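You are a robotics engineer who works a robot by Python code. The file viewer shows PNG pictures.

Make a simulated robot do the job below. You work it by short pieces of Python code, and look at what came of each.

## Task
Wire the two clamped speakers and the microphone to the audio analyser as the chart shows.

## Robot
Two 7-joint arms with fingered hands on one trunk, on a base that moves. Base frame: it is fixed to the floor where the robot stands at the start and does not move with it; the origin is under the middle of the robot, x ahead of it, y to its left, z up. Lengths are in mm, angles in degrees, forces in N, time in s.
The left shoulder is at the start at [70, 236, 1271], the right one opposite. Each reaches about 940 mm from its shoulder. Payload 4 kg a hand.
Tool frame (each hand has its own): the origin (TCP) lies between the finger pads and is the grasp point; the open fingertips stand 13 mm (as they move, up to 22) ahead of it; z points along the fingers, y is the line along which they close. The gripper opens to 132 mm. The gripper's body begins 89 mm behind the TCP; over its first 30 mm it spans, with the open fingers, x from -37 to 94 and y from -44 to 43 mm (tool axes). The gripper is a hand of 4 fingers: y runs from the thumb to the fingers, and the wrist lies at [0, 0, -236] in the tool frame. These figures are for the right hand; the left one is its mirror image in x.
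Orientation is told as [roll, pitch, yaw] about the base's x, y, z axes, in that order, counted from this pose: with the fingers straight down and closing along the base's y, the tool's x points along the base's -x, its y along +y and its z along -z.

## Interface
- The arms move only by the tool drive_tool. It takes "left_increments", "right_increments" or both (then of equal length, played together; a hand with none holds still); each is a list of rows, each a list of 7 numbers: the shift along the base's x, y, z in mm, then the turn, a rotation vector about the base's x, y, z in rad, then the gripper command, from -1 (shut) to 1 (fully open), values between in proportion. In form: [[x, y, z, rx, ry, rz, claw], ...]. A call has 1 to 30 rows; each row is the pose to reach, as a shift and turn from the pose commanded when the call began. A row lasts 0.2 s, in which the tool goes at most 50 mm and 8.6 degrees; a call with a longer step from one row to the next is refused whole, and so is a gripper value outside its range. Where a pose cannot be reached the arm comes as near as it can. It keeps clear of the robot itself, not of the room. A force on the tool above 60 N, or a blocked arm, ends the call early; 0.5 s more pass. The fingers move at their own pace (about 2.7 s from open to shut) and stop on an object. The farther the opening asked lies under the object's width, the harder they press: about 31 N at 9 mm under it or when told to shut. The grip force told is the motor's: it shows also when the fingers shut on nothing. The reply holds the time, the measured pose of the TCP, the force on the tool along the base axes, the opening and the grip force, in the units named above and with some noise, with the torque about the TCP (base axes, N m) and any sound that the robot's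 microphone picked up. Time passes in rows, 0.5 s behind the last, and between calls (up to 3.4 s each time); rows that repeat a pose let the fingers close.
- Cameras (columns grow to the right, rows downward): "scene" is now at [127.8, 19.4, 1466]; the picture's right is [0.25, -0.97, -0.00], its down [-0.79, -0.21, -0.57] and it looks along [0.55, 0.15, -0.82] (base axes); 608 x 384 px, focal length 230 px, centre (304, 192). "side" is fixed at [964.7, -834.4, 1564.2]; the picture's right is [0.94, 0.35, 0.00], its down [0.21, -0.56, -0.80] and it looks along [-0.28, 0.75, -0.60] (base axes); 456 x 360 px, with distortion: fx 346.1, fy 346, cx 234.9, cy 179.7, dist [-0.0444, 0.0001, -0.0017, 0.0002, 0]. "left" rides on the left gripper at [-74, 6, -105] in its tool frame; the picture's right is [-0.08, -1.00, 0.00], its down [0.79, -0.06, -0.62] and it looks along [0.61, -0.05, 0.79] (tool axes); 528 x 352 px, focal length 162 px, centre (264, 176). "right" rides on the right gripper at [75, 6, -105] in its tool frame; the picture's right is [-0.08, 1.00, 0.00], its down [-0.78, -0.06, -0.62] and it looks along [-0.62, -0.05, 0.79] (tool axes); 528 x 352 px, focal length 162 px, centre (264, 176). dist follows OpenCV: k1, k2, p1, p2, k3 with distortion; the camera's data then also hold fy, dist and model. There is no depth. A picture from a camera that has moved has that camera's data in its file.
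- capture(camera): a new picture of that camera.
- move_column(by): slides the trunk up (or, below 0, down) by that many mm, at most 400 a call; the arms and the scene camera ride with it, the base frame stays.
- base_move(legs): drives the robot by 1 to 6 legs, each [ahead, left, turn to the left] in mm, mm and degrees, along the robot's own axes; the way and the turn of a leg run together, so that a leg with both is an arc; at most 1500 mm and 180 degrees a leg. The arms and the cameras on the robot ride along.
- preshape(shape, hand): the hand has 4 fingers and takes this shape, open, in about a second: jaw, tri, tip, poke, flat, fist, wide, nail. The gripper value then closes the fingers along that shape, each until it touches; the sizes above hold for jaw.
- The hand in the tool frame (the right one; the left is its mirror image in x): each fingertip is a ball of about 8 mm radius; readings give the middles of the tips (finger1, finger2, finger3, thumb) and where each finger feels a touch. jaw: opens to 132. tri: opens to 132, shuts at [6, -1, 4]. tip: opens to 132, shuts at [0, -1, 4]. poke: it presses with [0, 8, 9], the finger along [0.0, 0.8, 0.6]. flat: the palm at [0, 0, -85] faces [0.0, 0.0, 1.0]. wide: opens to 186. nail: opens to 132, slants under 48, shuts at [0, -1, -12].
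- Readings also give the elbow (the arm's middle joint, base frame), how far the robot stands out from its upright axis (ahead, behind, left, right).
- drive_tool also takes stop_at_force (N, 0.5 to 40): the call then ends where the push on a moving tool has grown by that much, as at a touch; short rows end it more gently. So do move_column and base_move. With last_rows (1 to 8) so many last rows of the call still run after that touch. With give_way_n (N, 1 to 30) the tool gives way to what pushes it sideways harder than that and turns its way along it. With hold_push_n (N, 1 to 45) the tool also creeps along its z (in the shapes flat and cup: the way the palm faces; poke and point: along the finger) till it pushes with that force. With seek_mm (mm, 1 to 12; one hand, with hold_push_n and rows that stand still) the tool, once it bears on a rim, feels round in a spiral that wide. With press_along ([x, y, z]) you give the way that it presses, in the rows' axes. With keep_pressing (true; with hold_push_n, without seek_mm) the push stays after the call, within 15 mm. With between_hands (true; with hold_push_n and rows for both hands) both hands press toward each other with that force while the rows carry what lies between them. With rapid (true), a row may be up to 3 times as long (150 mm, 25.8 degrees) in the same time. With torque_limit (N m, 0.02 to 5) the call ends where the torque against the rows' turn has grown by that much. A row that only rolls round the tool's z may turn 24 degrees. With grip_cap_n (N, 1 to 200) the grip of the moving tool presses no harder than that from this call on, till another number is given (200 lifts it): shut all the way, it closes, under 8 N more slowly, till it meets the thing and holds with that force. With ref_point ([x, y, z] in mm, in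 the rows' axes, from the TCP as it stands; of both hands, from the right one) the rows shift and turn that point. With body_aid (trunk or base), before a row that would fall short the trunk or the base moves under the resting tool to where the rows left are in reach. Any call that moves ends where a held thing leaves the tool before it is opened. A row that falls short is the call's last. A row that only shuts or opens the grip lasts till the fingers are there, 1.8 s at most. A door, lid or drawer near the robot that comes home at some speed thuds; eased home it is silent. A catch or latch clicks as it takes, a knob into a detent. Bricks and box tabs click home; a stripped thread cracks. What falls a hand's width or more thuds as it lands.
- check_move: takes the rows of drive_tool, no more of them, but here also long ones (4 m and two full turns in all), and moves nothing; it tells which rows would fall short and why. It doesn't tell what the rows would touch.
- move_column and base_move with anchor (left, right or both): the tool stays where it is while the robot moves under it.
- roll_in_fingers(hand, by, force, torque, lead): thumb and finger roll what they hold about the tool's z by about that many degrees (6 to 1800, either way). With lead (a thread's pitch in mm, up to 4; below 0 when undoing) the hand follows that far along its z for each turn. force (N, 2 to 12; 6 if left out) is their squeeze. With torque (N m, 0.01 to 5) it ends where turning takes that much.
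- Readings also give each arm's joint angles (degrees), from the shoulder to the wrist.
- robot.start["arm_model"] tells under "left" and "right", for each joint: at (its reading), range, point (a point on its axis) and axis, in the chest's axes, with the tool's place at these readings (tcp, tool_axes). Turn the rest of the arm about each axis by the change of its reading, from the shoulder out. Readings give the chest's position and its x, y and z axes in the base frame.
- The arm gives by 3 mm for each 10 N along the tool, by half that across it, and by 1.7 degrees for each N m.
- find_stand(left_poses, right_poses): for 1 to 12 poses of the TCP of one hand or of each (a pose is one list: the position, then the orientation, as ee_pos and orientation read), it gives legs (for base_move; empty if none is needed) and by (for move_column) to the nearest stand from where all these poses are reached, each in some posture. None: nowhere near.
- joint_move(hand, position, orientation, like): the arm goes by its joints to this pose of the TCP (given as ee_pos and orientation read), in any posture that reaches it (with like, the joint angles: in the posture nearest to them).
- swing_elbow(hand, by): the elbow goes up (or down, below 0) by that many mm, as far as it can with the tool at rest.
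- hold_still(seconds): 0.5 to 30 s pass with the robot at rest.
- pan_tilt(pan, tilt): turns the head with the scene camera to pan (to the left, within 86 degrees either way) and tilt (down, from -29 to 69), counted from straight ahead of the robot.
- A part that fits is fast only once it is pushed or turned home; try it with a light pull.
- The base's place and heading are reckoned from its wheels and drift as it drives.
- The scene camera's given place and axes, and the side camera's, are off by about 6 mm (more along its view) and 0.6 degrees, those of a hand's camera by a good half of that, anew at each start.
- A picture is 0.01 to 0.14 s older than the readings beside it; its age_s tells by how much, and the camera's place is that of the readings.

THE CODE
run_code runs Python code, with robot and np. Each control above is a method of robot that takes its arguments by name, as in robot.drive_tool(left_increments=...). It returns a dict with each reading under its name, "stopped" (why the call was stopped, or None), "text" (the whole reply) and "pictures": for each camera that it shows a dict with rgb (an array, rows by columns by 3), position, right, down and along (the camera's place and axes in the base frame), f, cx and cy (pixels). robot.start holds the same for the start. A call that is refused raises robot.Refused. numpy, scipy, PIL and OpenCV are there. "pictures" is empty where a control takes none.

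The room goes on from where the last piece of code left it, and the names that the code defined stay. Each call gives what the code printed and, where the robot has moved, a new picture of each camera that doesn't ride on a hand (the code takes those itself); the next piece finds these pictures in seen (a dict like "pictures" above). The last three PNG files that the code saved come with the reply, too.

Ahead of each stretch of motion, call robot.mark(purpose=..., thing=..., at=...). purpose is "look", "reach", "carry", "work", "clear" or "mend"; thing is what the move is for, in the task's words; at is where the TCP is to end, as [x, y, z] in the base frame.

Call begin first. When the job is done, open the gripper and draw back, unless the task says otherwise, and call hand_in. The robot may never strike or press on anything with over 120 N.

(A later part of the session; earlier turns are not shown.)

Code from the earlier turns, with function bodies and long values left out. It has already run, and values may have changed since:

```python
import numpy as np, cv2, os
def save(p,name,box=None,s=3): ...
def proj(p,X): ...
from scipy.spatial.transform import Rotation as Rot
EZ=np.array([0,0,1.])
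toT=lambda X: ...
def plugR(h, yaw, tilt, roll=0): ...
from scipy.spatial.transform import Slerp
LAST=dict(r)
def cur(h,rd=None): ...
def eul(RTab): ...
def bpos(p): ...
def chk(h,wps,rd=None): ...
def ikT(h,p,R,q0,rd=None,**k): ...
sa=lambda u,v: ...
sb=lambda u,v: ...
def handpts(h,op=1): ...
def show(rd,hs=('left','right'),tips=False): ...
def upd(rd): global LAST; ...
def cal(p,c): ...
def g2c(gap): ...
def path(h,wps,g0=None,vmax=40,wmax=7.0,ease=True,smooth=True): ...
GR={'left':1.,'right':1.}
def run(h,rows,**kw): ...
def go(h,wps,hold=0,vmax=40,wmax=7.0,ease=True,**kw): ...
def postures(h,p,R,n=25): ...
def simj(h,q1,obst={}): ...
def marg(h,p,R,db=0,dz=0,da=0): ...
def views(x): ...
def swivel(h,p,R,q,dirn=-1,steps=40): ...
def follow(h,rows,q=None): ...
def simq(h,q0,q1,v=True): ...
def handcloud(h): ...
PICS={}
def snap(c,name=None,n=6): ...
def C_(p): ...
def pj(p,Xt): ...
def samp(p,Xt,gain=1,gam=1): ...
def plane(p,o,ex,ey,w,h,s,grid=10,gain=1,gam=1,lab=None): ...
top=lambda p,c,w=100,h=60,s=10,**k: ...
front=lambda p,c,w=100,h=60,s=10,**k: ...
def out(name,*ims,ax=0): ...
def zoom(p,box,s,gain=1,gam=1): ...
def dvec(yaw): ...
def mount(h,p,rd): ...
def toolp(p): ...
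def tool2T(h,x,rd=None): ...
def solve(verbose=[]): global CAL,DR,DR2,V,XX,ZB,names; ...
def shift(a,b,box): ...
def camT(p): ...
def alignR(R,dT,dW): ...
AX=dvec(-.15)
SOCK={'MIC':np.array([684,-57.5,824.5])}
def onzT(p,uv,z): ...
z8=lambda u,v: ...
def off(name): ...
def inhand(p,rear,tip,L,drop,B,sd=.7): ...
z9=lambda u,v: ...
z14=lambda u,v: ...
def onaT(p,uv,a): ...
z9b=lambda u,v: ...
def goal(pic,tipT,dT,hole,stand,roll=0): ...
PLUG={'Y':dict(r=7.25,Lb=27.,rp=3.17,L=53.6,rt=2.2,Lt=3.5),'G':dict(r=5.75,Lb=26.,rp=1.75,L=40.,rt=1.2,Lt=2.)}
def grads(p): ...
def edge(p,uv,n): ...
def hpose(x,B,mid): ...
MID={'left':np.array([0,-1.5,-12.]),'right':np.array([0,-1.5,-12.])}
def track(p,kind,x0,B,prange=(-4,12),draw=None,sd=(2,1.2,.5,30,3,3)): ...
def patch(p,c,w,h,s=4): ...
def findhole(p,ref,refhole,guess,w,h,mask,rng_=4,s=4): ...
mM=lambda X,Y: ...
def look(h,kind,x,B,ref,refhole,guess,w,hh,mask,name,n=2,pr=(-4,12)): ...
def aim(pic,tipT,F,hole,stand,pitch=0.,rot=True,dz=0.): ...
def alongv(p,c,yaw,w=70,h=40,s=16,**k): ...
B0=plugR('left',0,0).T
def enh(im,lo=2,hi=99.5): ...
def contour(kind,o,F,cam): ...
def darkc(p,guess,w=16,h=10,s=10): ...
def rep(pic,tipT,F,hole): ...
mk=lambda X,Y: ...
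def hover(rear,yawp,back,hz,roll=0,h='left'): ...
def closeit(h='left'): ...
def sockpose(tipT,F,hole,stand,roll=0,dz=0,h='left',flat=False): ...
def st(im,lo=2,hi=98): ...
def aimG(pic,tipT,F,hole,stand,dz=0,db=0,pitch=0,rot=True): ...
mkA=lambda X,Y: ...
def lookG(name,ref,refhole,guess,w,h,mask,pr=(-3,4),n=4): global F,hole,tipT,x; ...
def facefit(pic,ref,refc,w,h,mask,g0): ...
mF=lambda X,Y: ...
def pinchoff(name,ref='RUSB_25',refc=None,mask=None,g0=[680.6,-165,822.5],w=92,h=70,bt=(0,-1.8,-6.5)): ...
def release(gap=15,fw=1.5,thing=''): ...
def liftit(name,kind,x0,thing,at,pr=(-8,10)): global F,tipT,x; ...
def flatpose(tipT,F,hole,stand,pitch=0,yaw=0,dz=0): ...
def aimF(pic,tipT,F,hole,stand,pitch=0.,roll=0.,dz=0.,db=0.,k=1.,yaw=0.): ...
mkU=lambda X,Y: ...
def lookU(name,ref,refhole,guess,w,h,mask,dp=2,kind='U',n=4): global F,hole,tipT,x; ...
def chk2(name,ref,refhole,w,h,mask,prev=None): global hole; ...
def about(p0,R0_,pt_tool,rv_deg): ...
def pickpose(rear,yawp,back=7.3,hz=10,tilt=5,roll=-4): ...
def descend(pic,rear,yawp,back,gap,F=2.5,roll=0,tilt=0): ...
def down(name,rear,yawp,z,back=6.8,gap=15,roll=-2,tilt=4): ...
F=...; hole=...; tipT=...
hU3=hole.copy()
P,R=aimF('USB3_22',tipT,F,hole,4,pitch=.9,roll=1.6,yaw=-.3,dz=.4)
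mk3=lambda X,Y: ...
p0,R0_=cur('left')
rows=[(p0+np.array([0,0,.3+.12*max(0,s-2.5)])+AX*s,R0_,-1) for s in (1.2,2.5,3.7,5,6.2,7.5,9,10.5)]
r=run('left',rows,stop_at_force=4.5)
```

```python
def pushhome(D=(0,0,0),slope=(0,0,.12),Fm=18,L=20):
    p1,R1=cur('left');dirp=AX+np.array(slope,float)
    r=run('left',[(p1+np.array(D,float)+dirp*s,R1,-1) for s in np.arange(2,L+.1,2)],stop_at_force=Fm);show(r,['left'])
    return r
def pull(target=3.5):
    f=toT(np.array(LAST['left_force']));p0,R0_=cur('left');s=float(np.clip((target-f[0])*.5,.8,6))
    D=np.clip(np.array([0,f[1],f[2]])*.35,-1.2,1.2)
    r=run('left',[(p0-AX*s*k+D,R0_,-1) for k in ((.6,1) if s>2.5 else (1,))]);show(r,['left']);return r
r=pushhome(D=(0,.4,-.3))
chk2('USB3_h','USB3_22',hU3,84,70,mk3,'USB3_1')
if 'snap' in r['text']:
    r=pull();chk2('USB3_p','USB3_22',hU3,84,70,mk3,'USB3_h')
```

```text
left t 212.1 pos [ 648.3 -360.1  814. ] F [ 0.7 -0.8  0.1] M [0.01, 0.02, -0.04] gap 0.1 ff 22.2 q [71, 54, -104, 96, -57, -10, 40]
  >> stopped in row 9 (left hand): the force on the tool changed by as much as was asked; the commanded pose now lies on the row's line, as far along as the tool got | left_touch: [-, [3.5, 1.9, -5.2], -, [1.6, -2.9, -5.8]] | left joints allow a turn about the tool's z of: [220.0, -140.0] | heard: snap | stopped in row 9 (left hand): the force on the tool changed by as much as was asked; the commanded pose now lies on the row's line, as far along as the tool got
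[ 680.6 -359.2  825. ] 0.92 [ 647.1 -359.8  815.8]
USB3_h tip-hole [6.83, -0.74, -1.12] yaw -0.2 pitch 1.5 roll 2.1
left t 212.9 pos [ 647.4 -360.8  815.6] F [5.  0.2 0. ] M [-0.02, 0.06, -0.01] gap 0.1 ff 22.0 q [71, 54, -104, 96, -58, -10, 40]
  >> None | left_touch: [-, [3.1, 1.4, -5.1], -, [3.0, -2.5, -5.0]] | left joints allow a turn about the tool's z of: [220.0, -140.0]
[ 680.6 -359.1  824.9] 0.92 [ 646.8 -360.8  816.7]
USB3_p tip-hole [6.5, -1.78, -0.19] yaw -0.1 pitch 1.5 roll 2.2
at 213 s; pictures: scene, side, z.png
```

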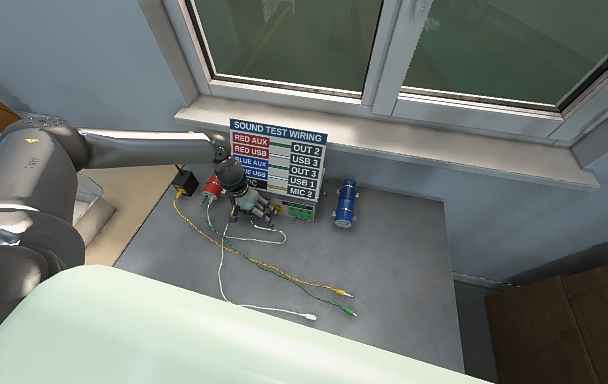

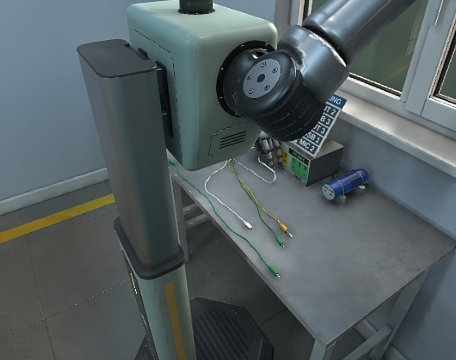

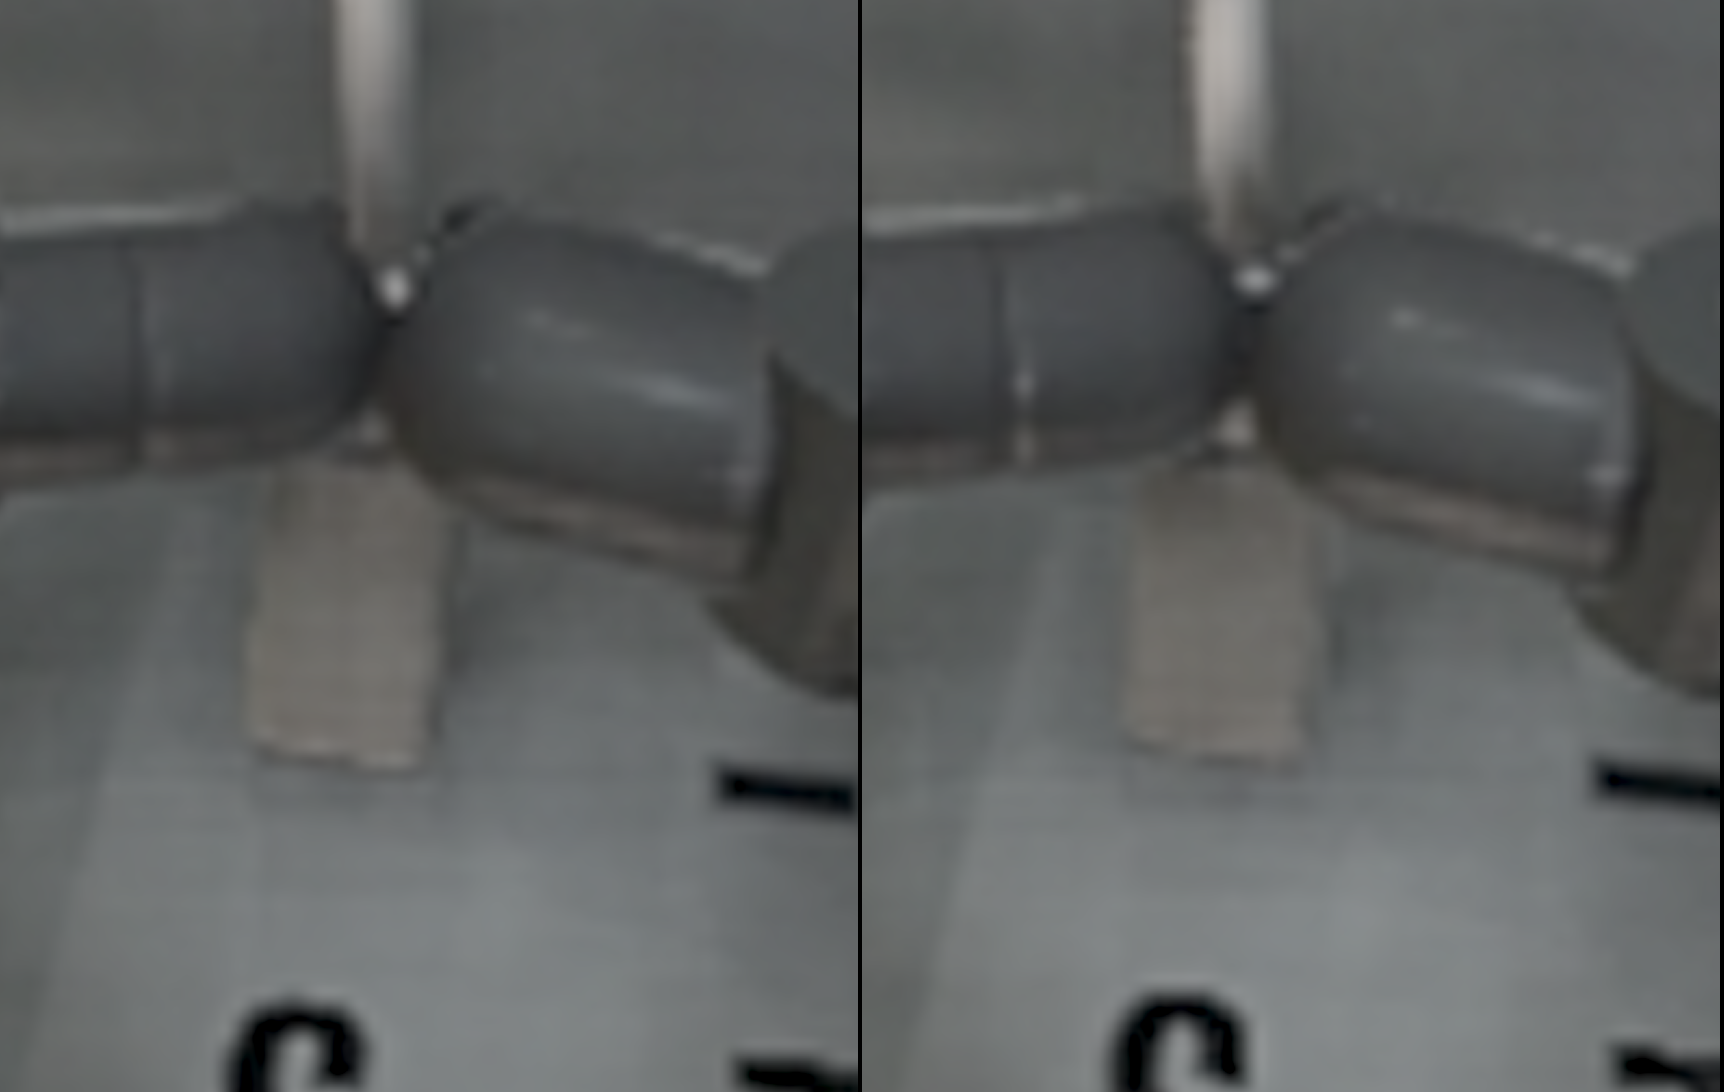

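```python
def letgo(thing,gap=12,fw=2.3):
    p0,R0_=cur('left');g=g2c(gap)
    robot.mark(purpose='clear',thing=thing,at=bpos(p0-R0_[:,2]*32))
    r=run('left',[(p0+AX*fw,R0_,g)]*2);show(r,['left'],True)
    return r['left_finger_gap']>gap-4
def tohover(name,rear,yawp,z,thing,via=(),tilt=4,roll=-4,gap=15,hz=38,doit=True):
    p0,R0_=cur('left');up=-R0_[:,2];g0=GR['left'];g=g2c(gap)
    Ph,Rh=pickpose(rear,yawp,hz=hz,tilt=tilt,roll=roll)
    S_=Slerp([0,1],Rot.from_matrix([R0_,Rh]))
    wps=[(p0+up*32+[-6,0,0],R0_,g0),(p0+up*50+[-55,0,8],S_([.1]).as_matrix()[0],g0)]+[(np.array(v,float),S_([k]).as_matrix()[0],g0) for v,k in via]
    d=wps[-1][0]-Ph;d[2]=0;d/=np.linalg.norm(d)
    wps+=[(Ph+d*22+[0,0,24],Rh,g),(Ph,Rh,g)]
    t=chk('left',[(w[0],w[1]) for w in wps]+[(Ph-[0,0,30],Rh)]);print(t.split('\nleft fingertips')[0])
    if t.startswith('every') and doit:
        robot.mark(purpose='reach',thing=thing,at=bpos(Ph-[0,0,28]))
        r=go('left',wps,vmax=36,hold=1);show(r,['left'],True);print('elbow',toT(np.array(r['left_elbow'])))
        p=snap('left',name+'_h',4)
        out('z.png',alongv(C_(p),list(rear)+[z],yawp,80,40,14));save(p,'l.png',s=2)
if letgo('white USB plug in USB 3'):
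    tohover('G1a',[333.3,-172.5],90,786.2,'second green cable, left plug',tilt=6)
```

```text
left t 213.8 pos [ 647.1 -361.1  815.5] F [-1.2  0.1 -0.4] M [-0.01, 0.01, -0.01] gap 11.9 ff 0.1 q [71, 54, -104, 96, -58, -10, 40]
  tips [[-22.8, 102.4, -11.3], [0.2, 14.9, -10.2], [23.7, 100.9, -11.0], [0.2, -15.8, -12.7]]
  >> None | left joints allow a turn about the tool's z of: [220.0, -140.0]
every row is in reach
left t 217.8 pos [ 337.1 -176.4  807.2] F [-0.2 -0.6  0.3] M [0.01, -0.03, 0.04] gap 15.1 ff 0.1 q [54, 101, -124, 125, -19, -32, 94]
  tips [[-22.0, 99.6, -10.2], [-0.6, 16.0, -11.2], [22.7, 102.2, -11.9], [-0.2, -16.8, -12.3]]
  >> None | left joints allow a turn about the tool's z of: [270.0, -80.0]
elbow [ 211.9  -70.3 1355.8]
at 218 s; pictures: scene, side, z.png, l.png
```

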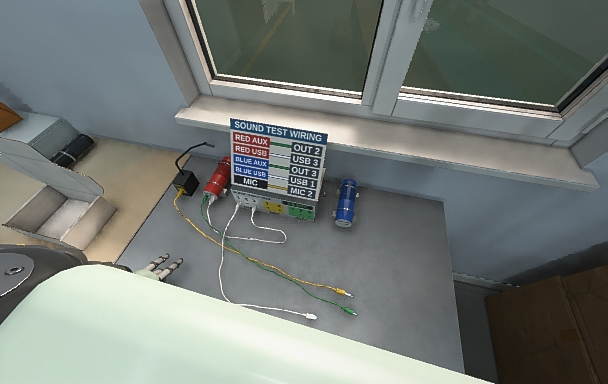

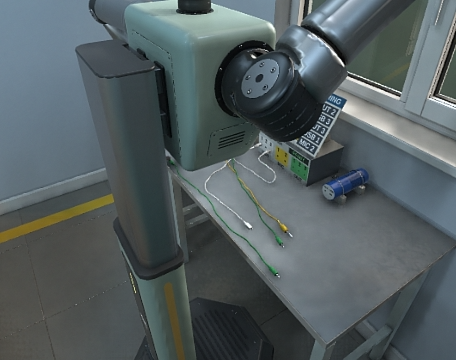

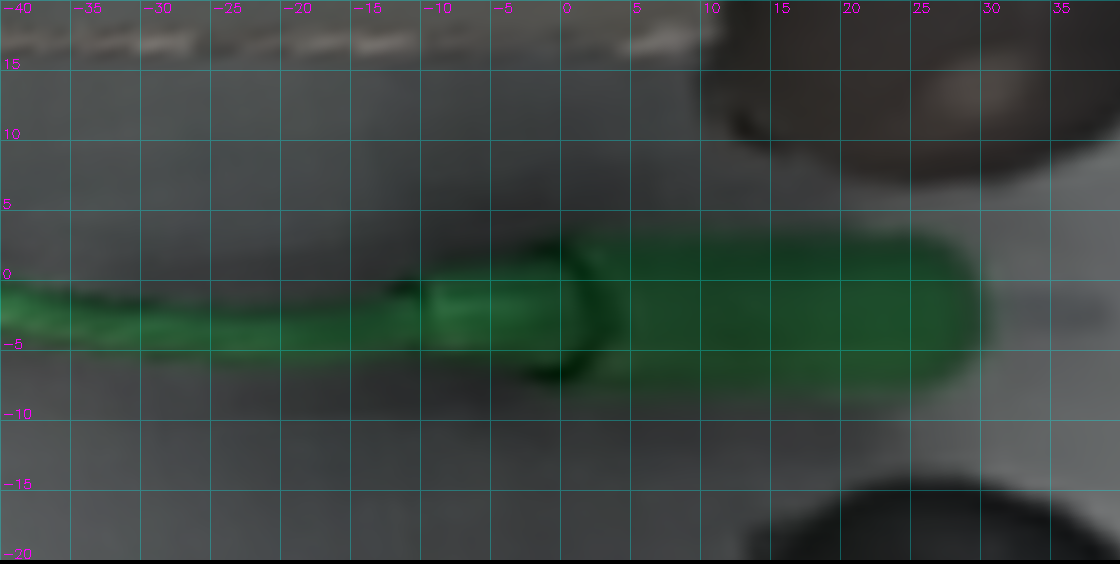

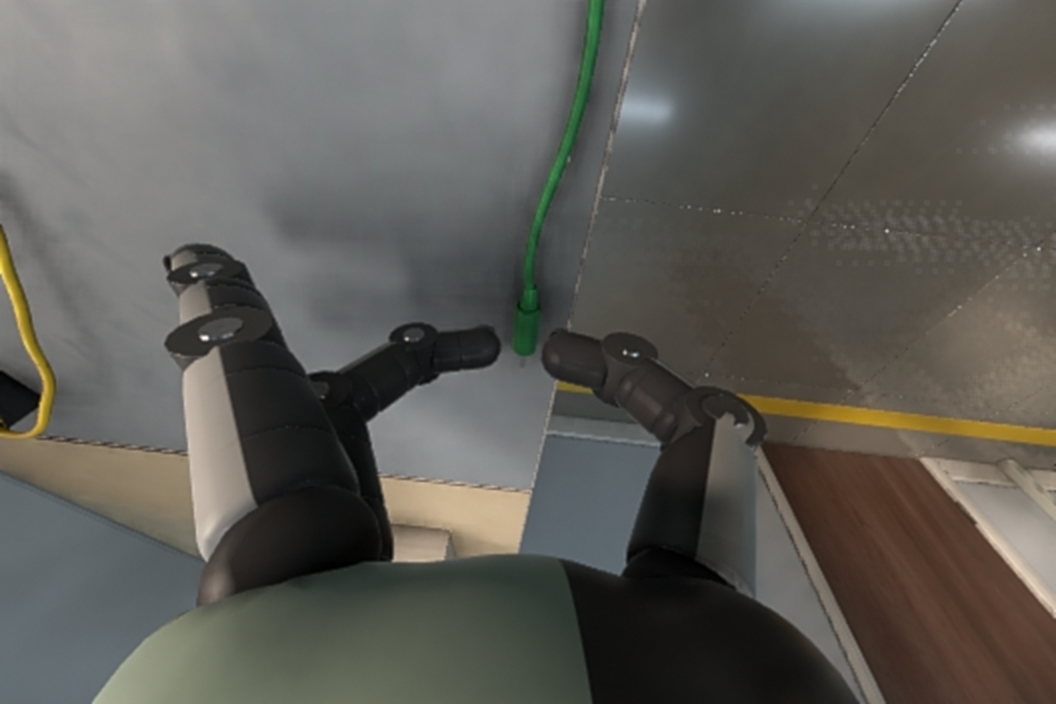

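```python
down('G1a',[335.8,-172.8],90,786.2,back=6.8,gap=11.5,roll=-3,tilt=6)
```

```text
left t 220.4 pos [ 338.3 -182.   778. ] F [ 0.6 -0.2  0.4] M [0.01, 0.01, 0.02] gap 11.5 ff 0.1 q [53, 95, -126, 121, -17, -33, 96]
  tips [[-23.4, 102.6, -11.1], [0.2, 14.0, -11.1], [22.7, 102.2, -11.9], [-0.5, -14.9, -11.9]]
  >> stopped in row 4 (left hand): the force on the tool changed by as much as was asked; the commanded pose now lies on the row's line, as far along as the tool got | left_touch: [-, -, -, [-1.8, -14.5, -3.1]] | left joints allow a turn about the tool's z of: [270.0, -70.0] | stopped in row 4 (left hand): the force on the tool changed by as much as was asked; the commanded pose now lies on the row's line, as far along as the tool got
pinch along -8.3 side 0.2 height 9.9
at 220 s; pictures: scene, side, z.png
```

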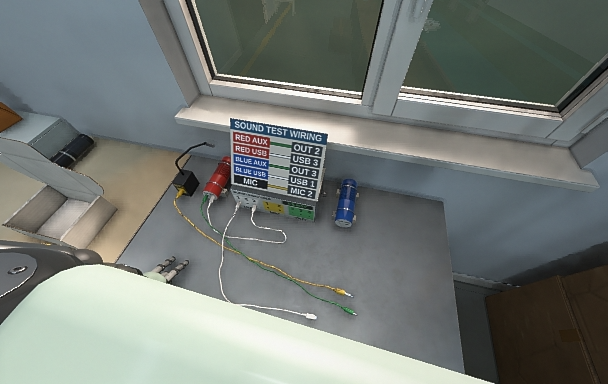

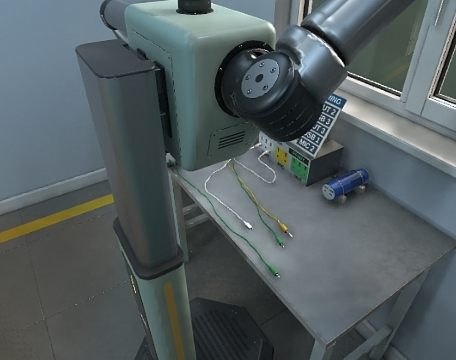

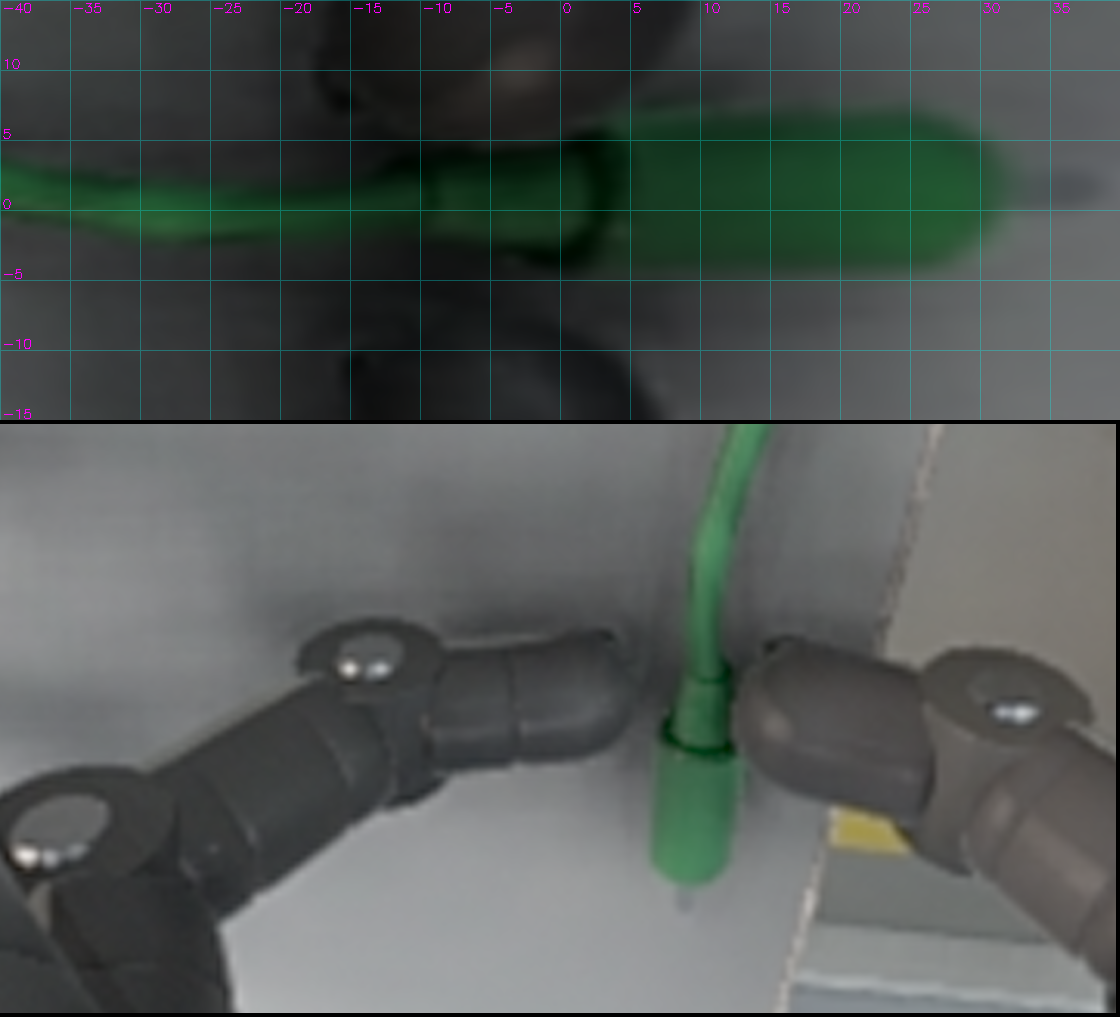

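```python
PLUG['G'].update(Lb=26.,L=40.,rt=1.75)
r=closeit()
p=snap('left','G1a_c',3)
if r['left_finger_force']>3:
    liftit('G1a_l','G',[-7,0,5,0,0,0],'green plug to analyser OUT 3',[610,-557,818])
out('z2.png',*[enh(zoom(PICS[n],(245,165,280,222),15,gam=.7)) for n in('G1a_0','G1a_c','G1a_l')],ax=1)
```

```text
left t 222.7 pos [ 338.  -182.2  778.3] F [ 0.9 -1.5  3.5] M [-0.02, -0.22, -0.01] gap 0.9 ff 5.2 q [52, 95, -126, 121, -16, -33, 96]
  tips [[-22.6, 94.2, -5.0], [0.0, 7.8, -11.1], [22.9, 86.6, -0.8], [0.3, -9.8, -11.8]]
  >> None | left_mean force: [1.25, 0.03, 3.8] | left_touch: [[-23.9, 92.4, 1.2], [0.8, 3.4, -8.0], [22.2, 87.0, 6.0], [1.0, -3.3, -8.8]] | right_mean force: [0.03, -0.18, -0.06] | left joints allow a turn about the tool's z of: [270.0, -70.0]
left t 223.6 pos [ 336.7 -179.7  777.4] F [-0.6  1.3  3.1] M [-0.03, -0.25, 0.0] gap 1.0 ff 4.9 q [52, 95, -126, 121, -16, -33, 96]
  tips [[-23.0, 95.0, -6.4], [0.0, 7.8, -11.1], [22.5, 91.9, -4.4], [-0.4, -9.9, -13.1]]
  >> None | left_mean force: [0.92, 0.06, 3.27] | left_touch: [[-24.5, 94.3, 1.1], [1.1, 3.7, -9.1], -, [1.7, -3.2, -8.5]] | right_mean force: [-0.07, -0.07, 0.02] | left joints allow a turn about the tool's z of: [270.0, -70.0]
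left t 225.4 pos [ 337.  -179.6  823.1] F [1.3 0.3 0.1] M [0.04, 0.0, -0.03] gap 0.9 ff 4.7 q [50, 103, -117, 128, -24, -33, 96]
  tips [[-23.5, 94.4, -6.5], [0.0, 7.8, -11.1], [23.3, 95.3, -6.6], [-0.4, -9.9, -13.1]]
  >> None | left_touch: [-, [0.8, 3.2, -8.3], -, [0.6, -3.0, -8.8]] | left joints allow a turn about the tool's z of: [270.0, -70.0]
[-9.  -0.7  5.3 -9.7 -0.7  0.6] 6.941369009553159 [48.3 -0.2  1.6]
at 225 s; pictures: scene, side, z.png, z2.png
```

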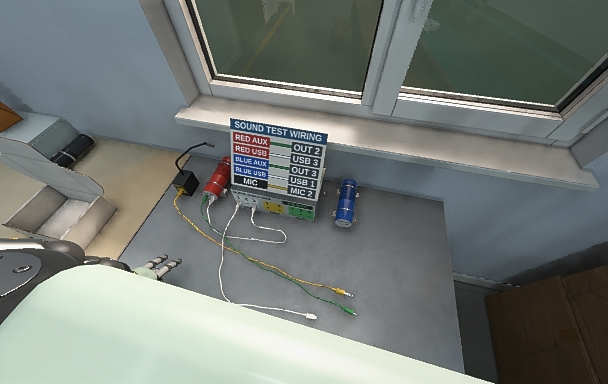

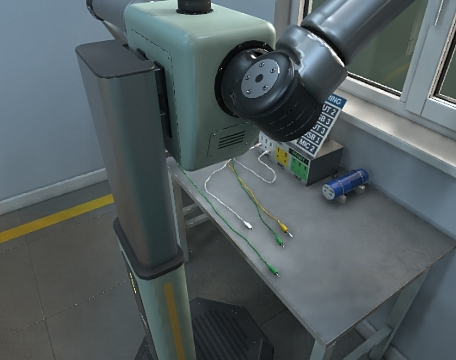

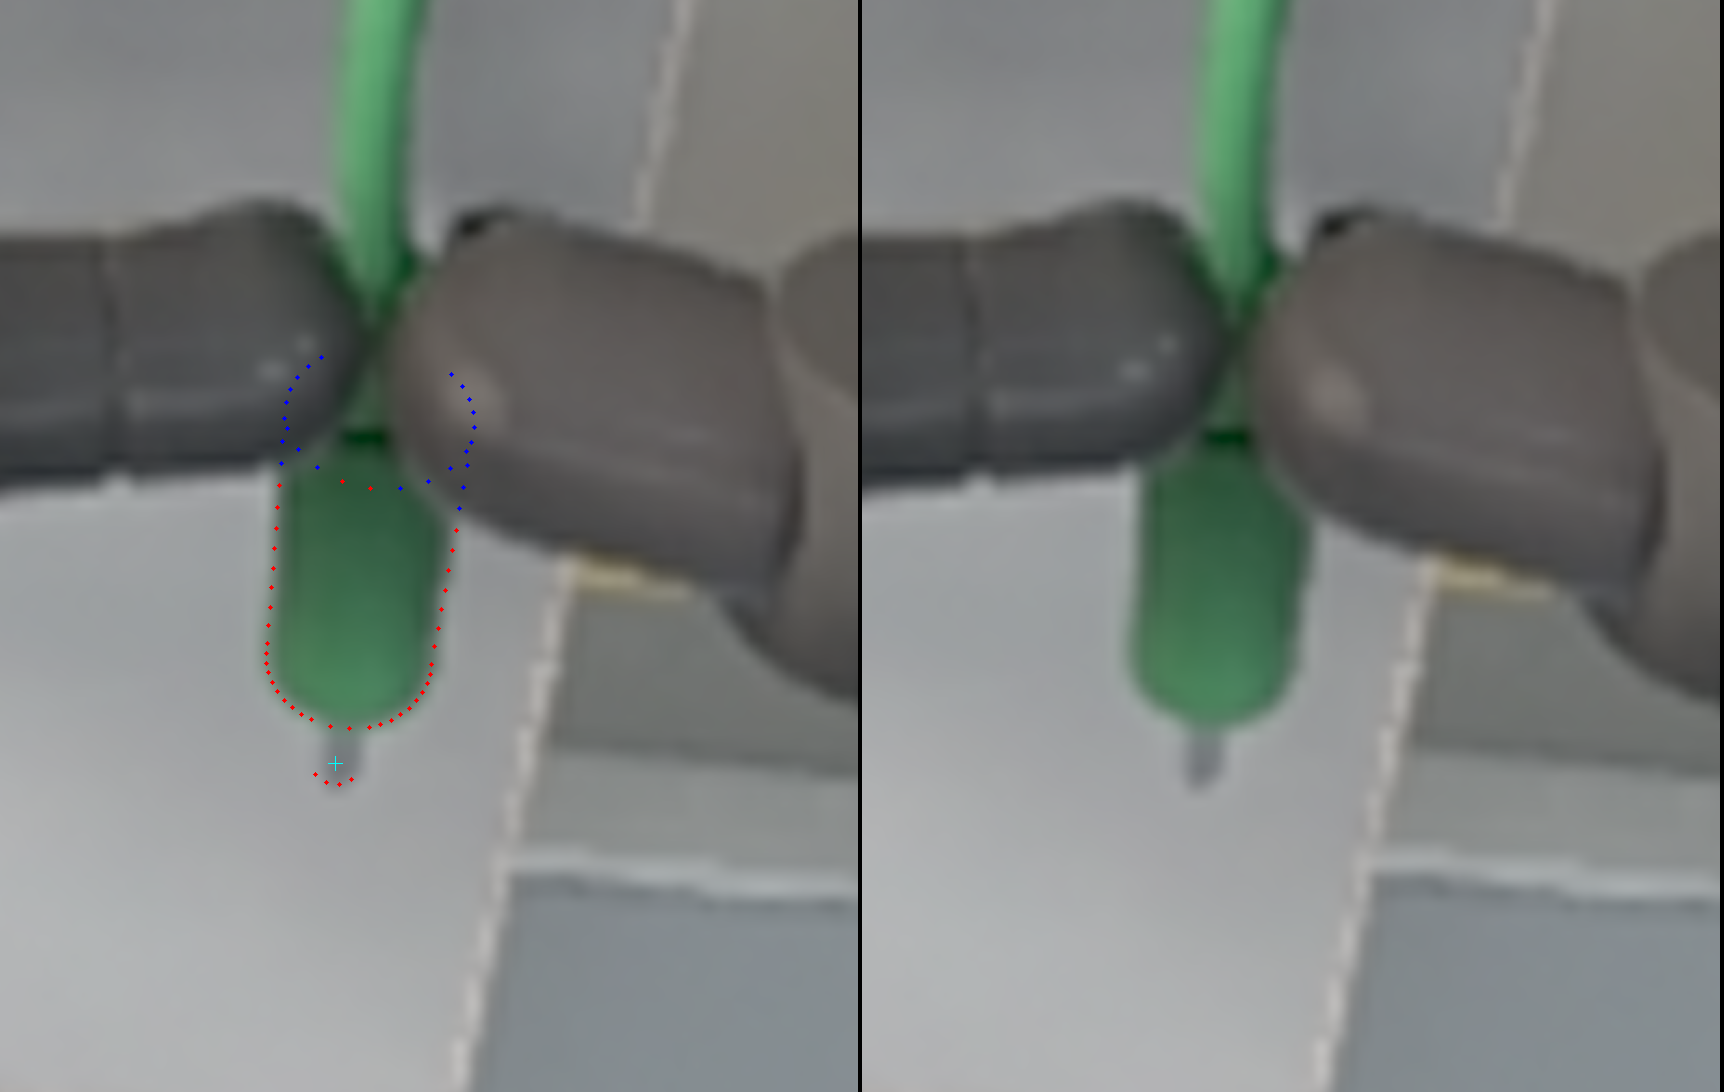

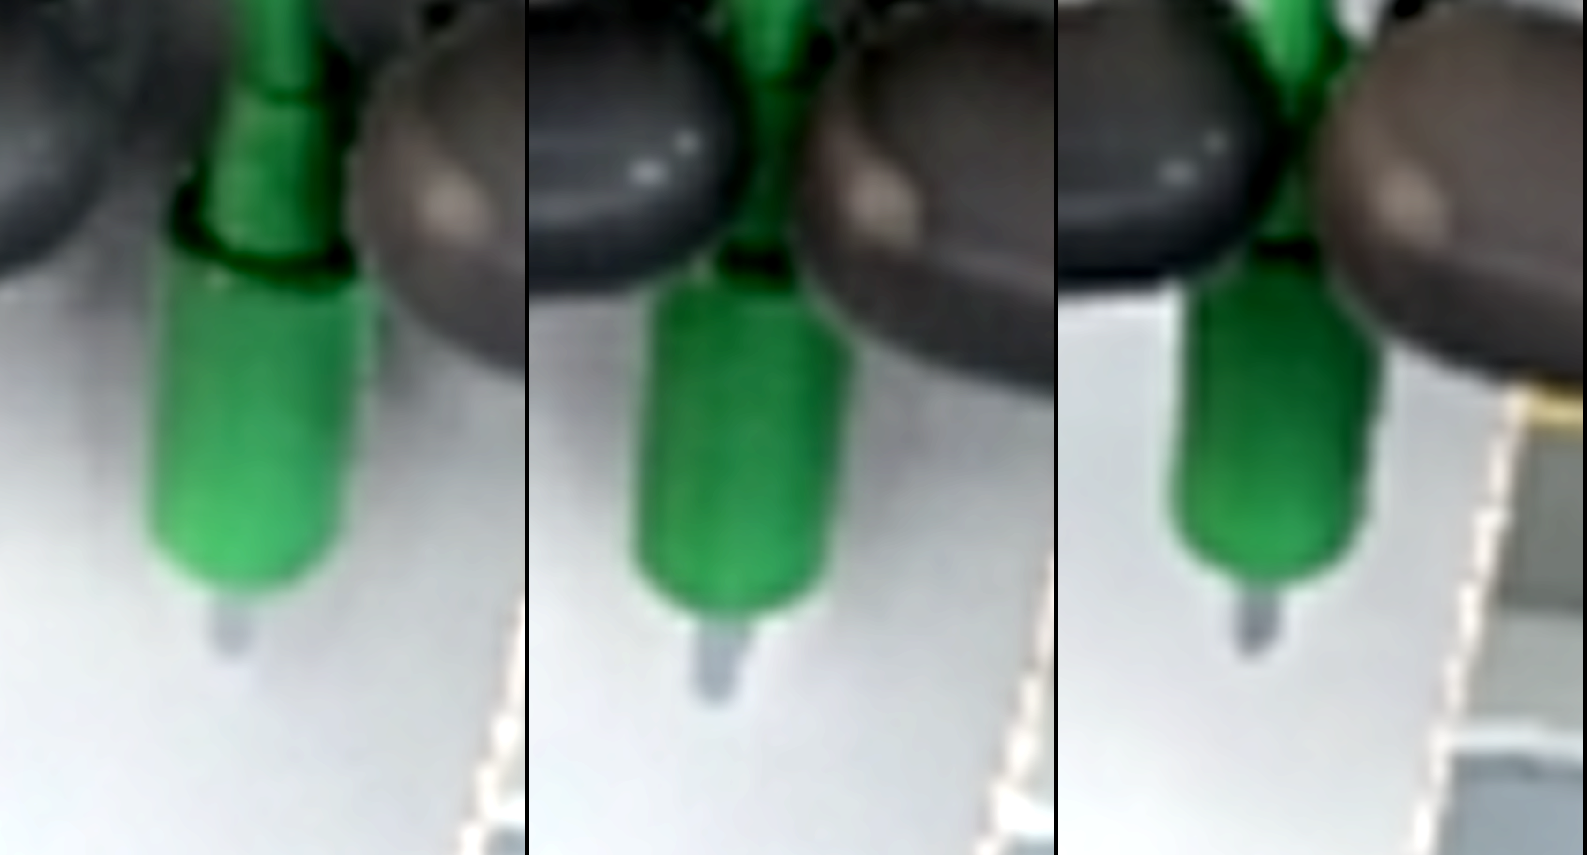

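```python
from scipy.optimize import least_squares
def gfeat(p,x,kind='G'):
    """pixel (u,v) of: rear top edge, front arc's far point, pin's far end, body centre at the front"""
    c=camT(p);m=PLUG[kind];o,F=hpose(x,B0,MID['left']);f=F[:,0];v=c['position']-o;e1=v-(v@f)*f;e1/=np.linalg.norm(e1)
    cs=o+(m['L']-m['rp'])*f;w=cs-c['position'];w/=np.linalg.norm(w);n=f-(f@w)*w;n/=np.linalg.norm(n)
    return proj(c,np.array([o+m['r']*e1,o+m['Lb']*f+m['r']*e1,cs+m['rp']*n]))
def gfit(p,obs,x0,drop=(4.5,.5),kind='G',bias=np.zeros((3,2)),sv=(.35,.25,.4)):
    p=PICS[p] if isinstance(p,str) else p;obs=np.array(obs,float)
    def res(v):
        d=gfeat(p,np.r_[v,0],kind)+bias-obs
        return np.r_[d[:,0]/.3,d[:,1]/np.array(sv),(v[2]-drop[0])/drop[1]]
    s=least_squares(res,np.array(x0[:5],float));x=np.r_[s.x,0];o,F=hpose(x,B0,MID['left'])
    print('gfit',x.round(1).tolist(),'res',s.fun.round(1).tolist());return x,o+PLUG[kind]['L']*F[:,0],F
Z15=lambda pts,k=0:np.array([[245+(u-529*k)/15,165+v/15] for u,v in pts])
Z13=lambda pts:np.array([[232+u/13,148+v/13] for u,v in pts])
gfit('G1a_0',Z15([(268,283),(240,595),(230,660)]),[-7,0,4,-6,0],drop=(4.2,.3))
gfit('G1a_c',Z15([(755,288),(725,618),(715,707)],1),[-7,0,4,-6,0])
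gfit('RAUX_4',Z13([(385,466),(365,787),(352,897)]),[-7,0,4,0,0],drop=(6,.5))
x,tipT,F=gfit('G1a_l',Z15([(1288,263),(1265,585),(1255,658)],2),[-7,0,4,-6,0]);print(tipT)
p0,R0_=cur('left')
R_=alignR(plugR('left',0,0,-4),F[:,0],dvec(-1.));Ps=SOCK['OUT3']-AX*24+[0,0,2]-R_@tipT;Rs_=R_
Rm=Slerp([0,1],Rot.from_matrix([R0_,Rs_]))([.25,.7,1]).as_matrix()
wps=[(np.array([435,-232,862.]),Rm[0],-1),(np.array([515,-410,878.]),Rm[1],-1),(Ps+[-50,12,30],Rm[2],-1),(Ps,Rs_,-1)]
print(Ps,Rs_.round(2).tolist());t=chk('left',[(w[0],w[1]) for w in wps]+[(Ps+AX*38,Rs_)]);print(t)
```

```text
gfit [-5.7, 0.5, 4.2, -6.4, 0.8, 0.0] res [0.1, -0.4, 0.3, 0.2, -0.4, 0.4, -0.0]
gfit [-6.3, -1.5, 4.5, -2.5, 0.0, 0.0] res [0.1, -0.3, 0.2, -0.3, 0.7, -0.7, 0.1]
gfit [-7.1, -0.5, 6.1, 5.2, 0.9, 0.0] res [0.2, -0.9, 0.7, -0.9, 1.7, -1.7, 0.2]
gfit [-4.6, -1.5, 4.5, -5.3, 0.8, 0.0] res [0.1, -0.5, 0.4, 0.0, -0.1, 0.1, -0.0]
[44.4 -0.6 -3.4]
[ 612.7 -557.4  818.7] [[1.0, -0.03, 0.09], [-0.02, -1.0, -0.07], [0.09, 0.07, -0.99]]
every row is in reach
left fingertips at the last pose, as now bent (base frame): [[896.0, 104.0, 829.0], [843.0, 175.0, 829.0], [925.0, 139.0, 833.0], [828.0, 187.0, 830.0]]
at 225 s; pictures: scene, side
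```

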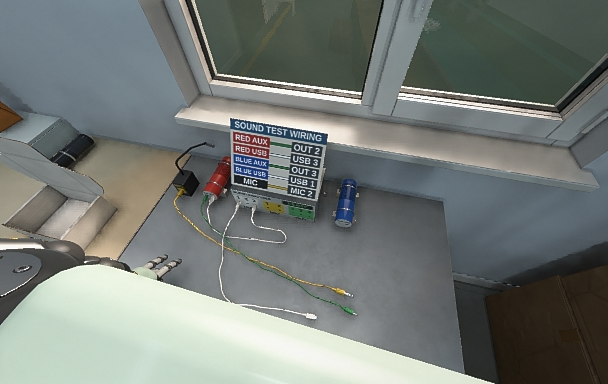

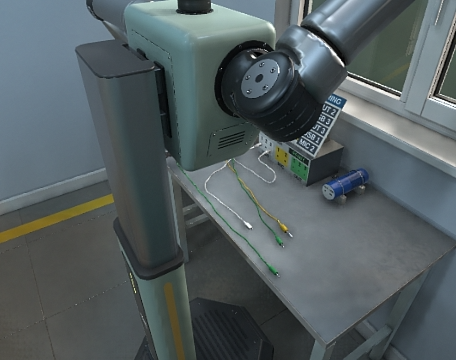

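```python
robot.mark(purpose='carry',thing='green plug to analyser OUT 3',at=bpos(Ps))
r=go('left',wps,vmax=28,wmax=6,hold=1);show(r,['left'],True);print(toT(np.array(r['left_elbow'])))
p=snap('left','OUT3_22',4)
def gview(name,x=None,prev=None):
    ims=[]
    for n in([prev] if prev else [])+[name]:
        im=np.ascontiguousarray(enh(zoom(PICS[n],(240,165,285,235),14,gam=.7),1,99.7))
        for v in range(170,235,5): cv2.putText(im,str(v),(2,int((v-165)*14)+4),0,.45,(255,0,255),1);cv2.line(im,(36,int((v-165)*14)),(50,int((v-165)*14)),(255,0,255),1)
        ims.append(im)
    if x is not None:
        im=ims[-1].copy()
        for q in gfeat(PICS[name],x): cv2.drawMarker(im,tuple(((q-[240,165])*14).astype(int).tolist()),(255,0,0),0,16,1)
        ims.append(im)
    out('z.png',*ims,ax=1)
Z14=lambda pts,k=0:np.array([[240+(u-634*k)/14,165+v/14] for u,v in pts])
gview('OUT3_22',x,'G1a_l');save(p,'l.png',s=2)
hole,ang,sz=darkc(p,SOCK['OUT3'],10,10);print(hole,sz)
```

```text
left t 230.3 pos [ 612.2 -559.4  818.7] F [-0.3 -0.1  0.1] M [0.0, -0.02, 0.0] gap 0.1 ff 22.6 q [66, 32, -99, 104, -67, -28, 67]
  tips [[-24.0, 79.3, 2.9], [-0.1, 7.5, -11.2], [23.2, 79.2, 3.0], [0.2, -9.3, -13.1]]
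  >> None | left_touch: [-, [1.8, 2.2, -7.4], -, [2.2, -3.0, -7.6]] | left joints allow a turn about the tool's z of: [260.0, -110.0]
[ 533.1 -269.2 1214. ]
[ 680.6 -558.7  825.4] (3.1, 3.2)
at 230 s; pictures: scene, side, z.png, l.png
```

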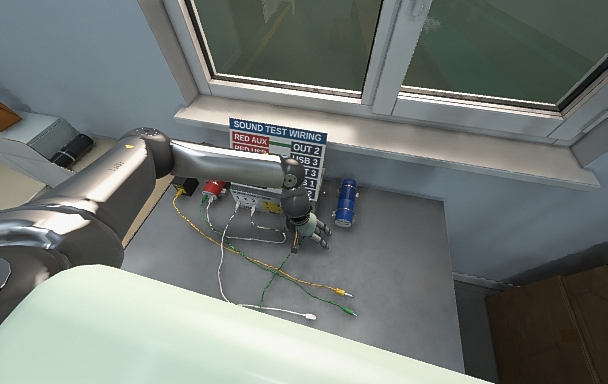

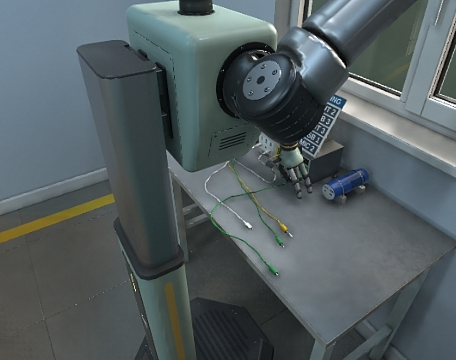

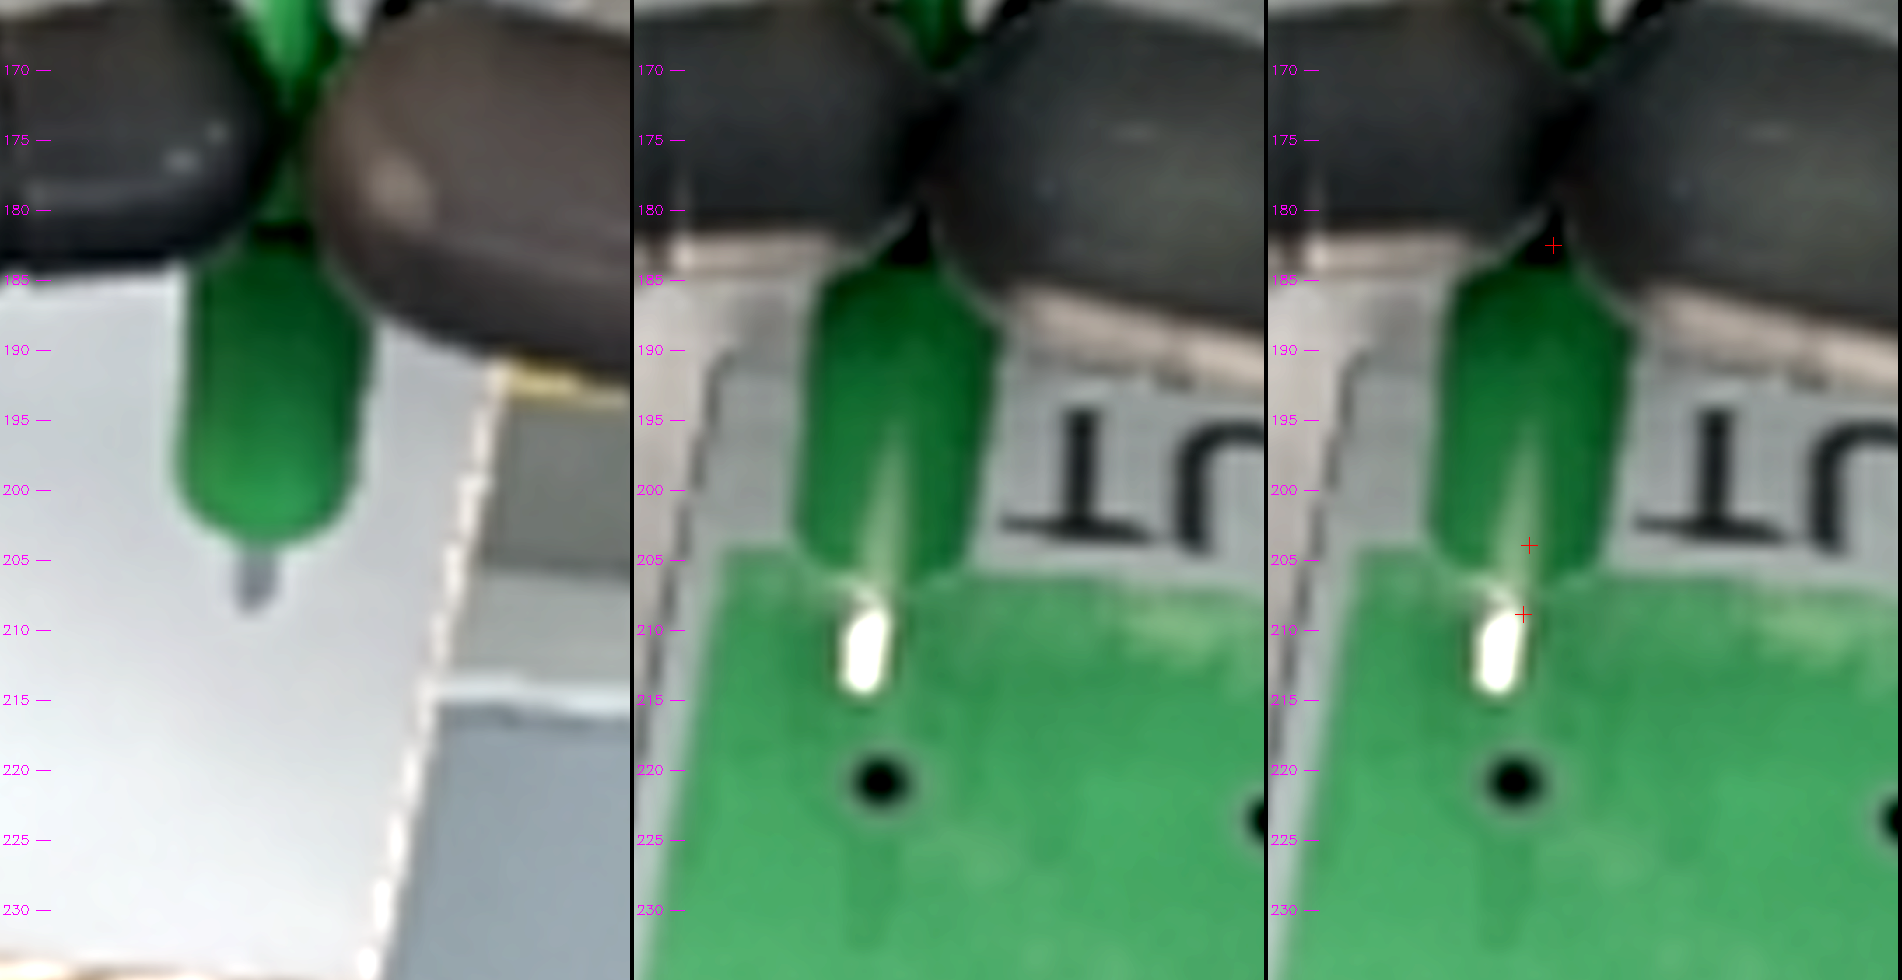

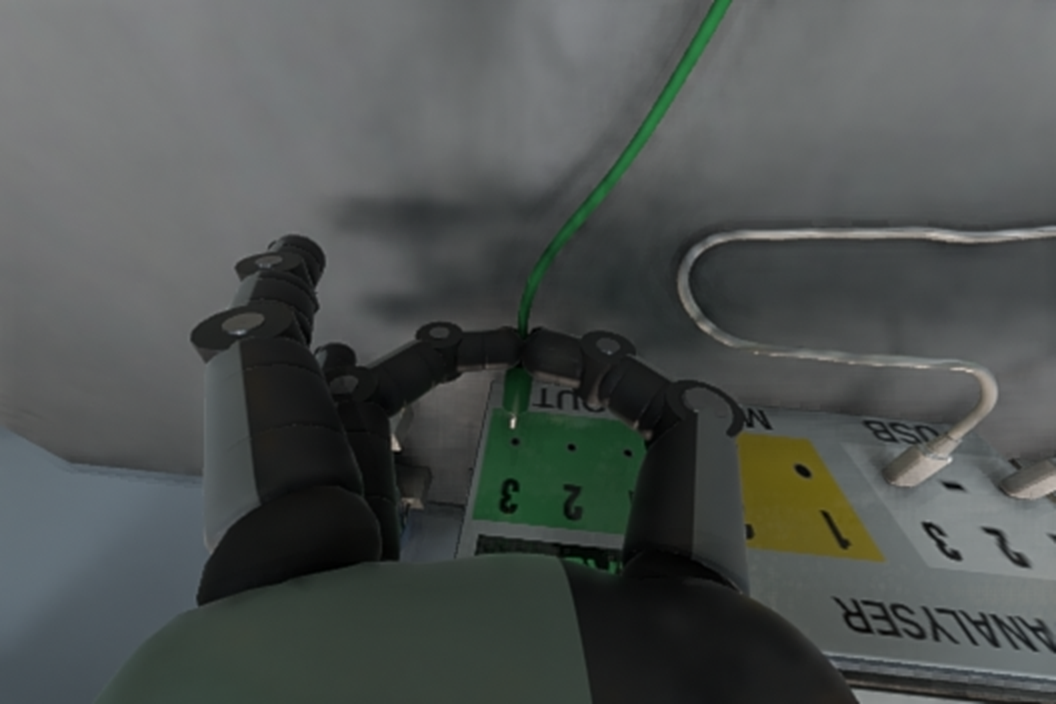

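```python
x,tipT,F=gfit('OUT3_22',Z14([(906,265),(879,591),(865,689)],1),x,drop=(5.2,.5));print(tipT)
hO3=hole.copy();rep('OUT3_22',tipT,F,hole)
def aimG(pic,tipT,F,hole,stand,dz=0,db=0,pitch=0,yaw=0,k=1.):
    pt,Rt=toolp(pic);d=dvec(-.15+yaw)*np.cos(np.radians(pitch))+EZ*np.sin(np.radians(pitch))
    Rg=alignR(Rt,F[:,0],d);Rg=Rot.from_rotvec(k*Rot.from_matrix(Rg@Rt.T).as_rotvec()).as_matrix()@Rt
    Pg=hole-AX*stand+[0,db,dz]-Rg@tipT;p,R=cur('left')
    print('shift',(Pg-pt).round(2).tolist(),'turn',np.degrees(Rot.from_matrix(Rg@Rt.T).as_rotvec()).round(1).tolist(),'tool pitch %.1f yaw %.1f'%(np.degrees(Rg[2,0]),np.degrees(Rg[1,0])))
    return p+Pg-pt,Rg@Rt.T@R
P,R=aimG('OUT3_22',tipT,F,hole,5,pitch=.5,yaw=-.5)
r=go('left',[(P,R,-1)],vmax=8,wmax=3,hold=1);show(r,['left'])
p=snap('left','OUT3_4',4);gview('OUT3_4',x,'OUT3_22')
mkO=lambda X,Y:((Y>4)|((abs(X)>9)&(Y>-8)))&(X>-38)&(X<24)
hole,cs=findhole('OUT3_4','OUT3_22',hO3,hO3,84,70,mkO);print(hole,cs,darkc(p,hole,6,6));rep('OUT3_4',tipT,F,hole)
```

```text
gfit [-6.6, -2.0, 5.3, 0.9, -0.2, 0.0] res [0.2, -0.8, 0.6, -0.5, 1.1, -1.1, 0.1]
[46.6  0.7 -7.5]
OUT3_22 tip-hole [-24.81, -0.85, 7.18] yaw -1.1 pitch 6.1 roll -4.1
shift [18.87, 0.4, -2.61] turn [0.1, 5.7, 0.6] tool pitch -0.5 yaw -0.5
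left t 232.0 pos [ 631.2 -557.3  815.3] F [-0.5 -0.6 -0.8] M [0.03, 0.02, 0.03] gap 0.1 ff 22.8 q [66, 30, -97, 95, -69, -20, 63]
  >> None | left_touch: [-, [1.5, 2.1, -6.6], -, [1.8, -2.9, -7.9]] | left joints allow a turn about the tool's z of: [250.0, -110.0]
[ 680.6 -558.2  825.7] 0.8277899622917175 (array([ 680.6, -558.1,  826. ]), 6.3, (3.2, 3.1))
OUT3_4 tip-hole [-3.7, 0.65, -1.5] yaw -0.8 pitch 0.8 roll -4.2
at 232 s; pictures: scene, side, z.png
```

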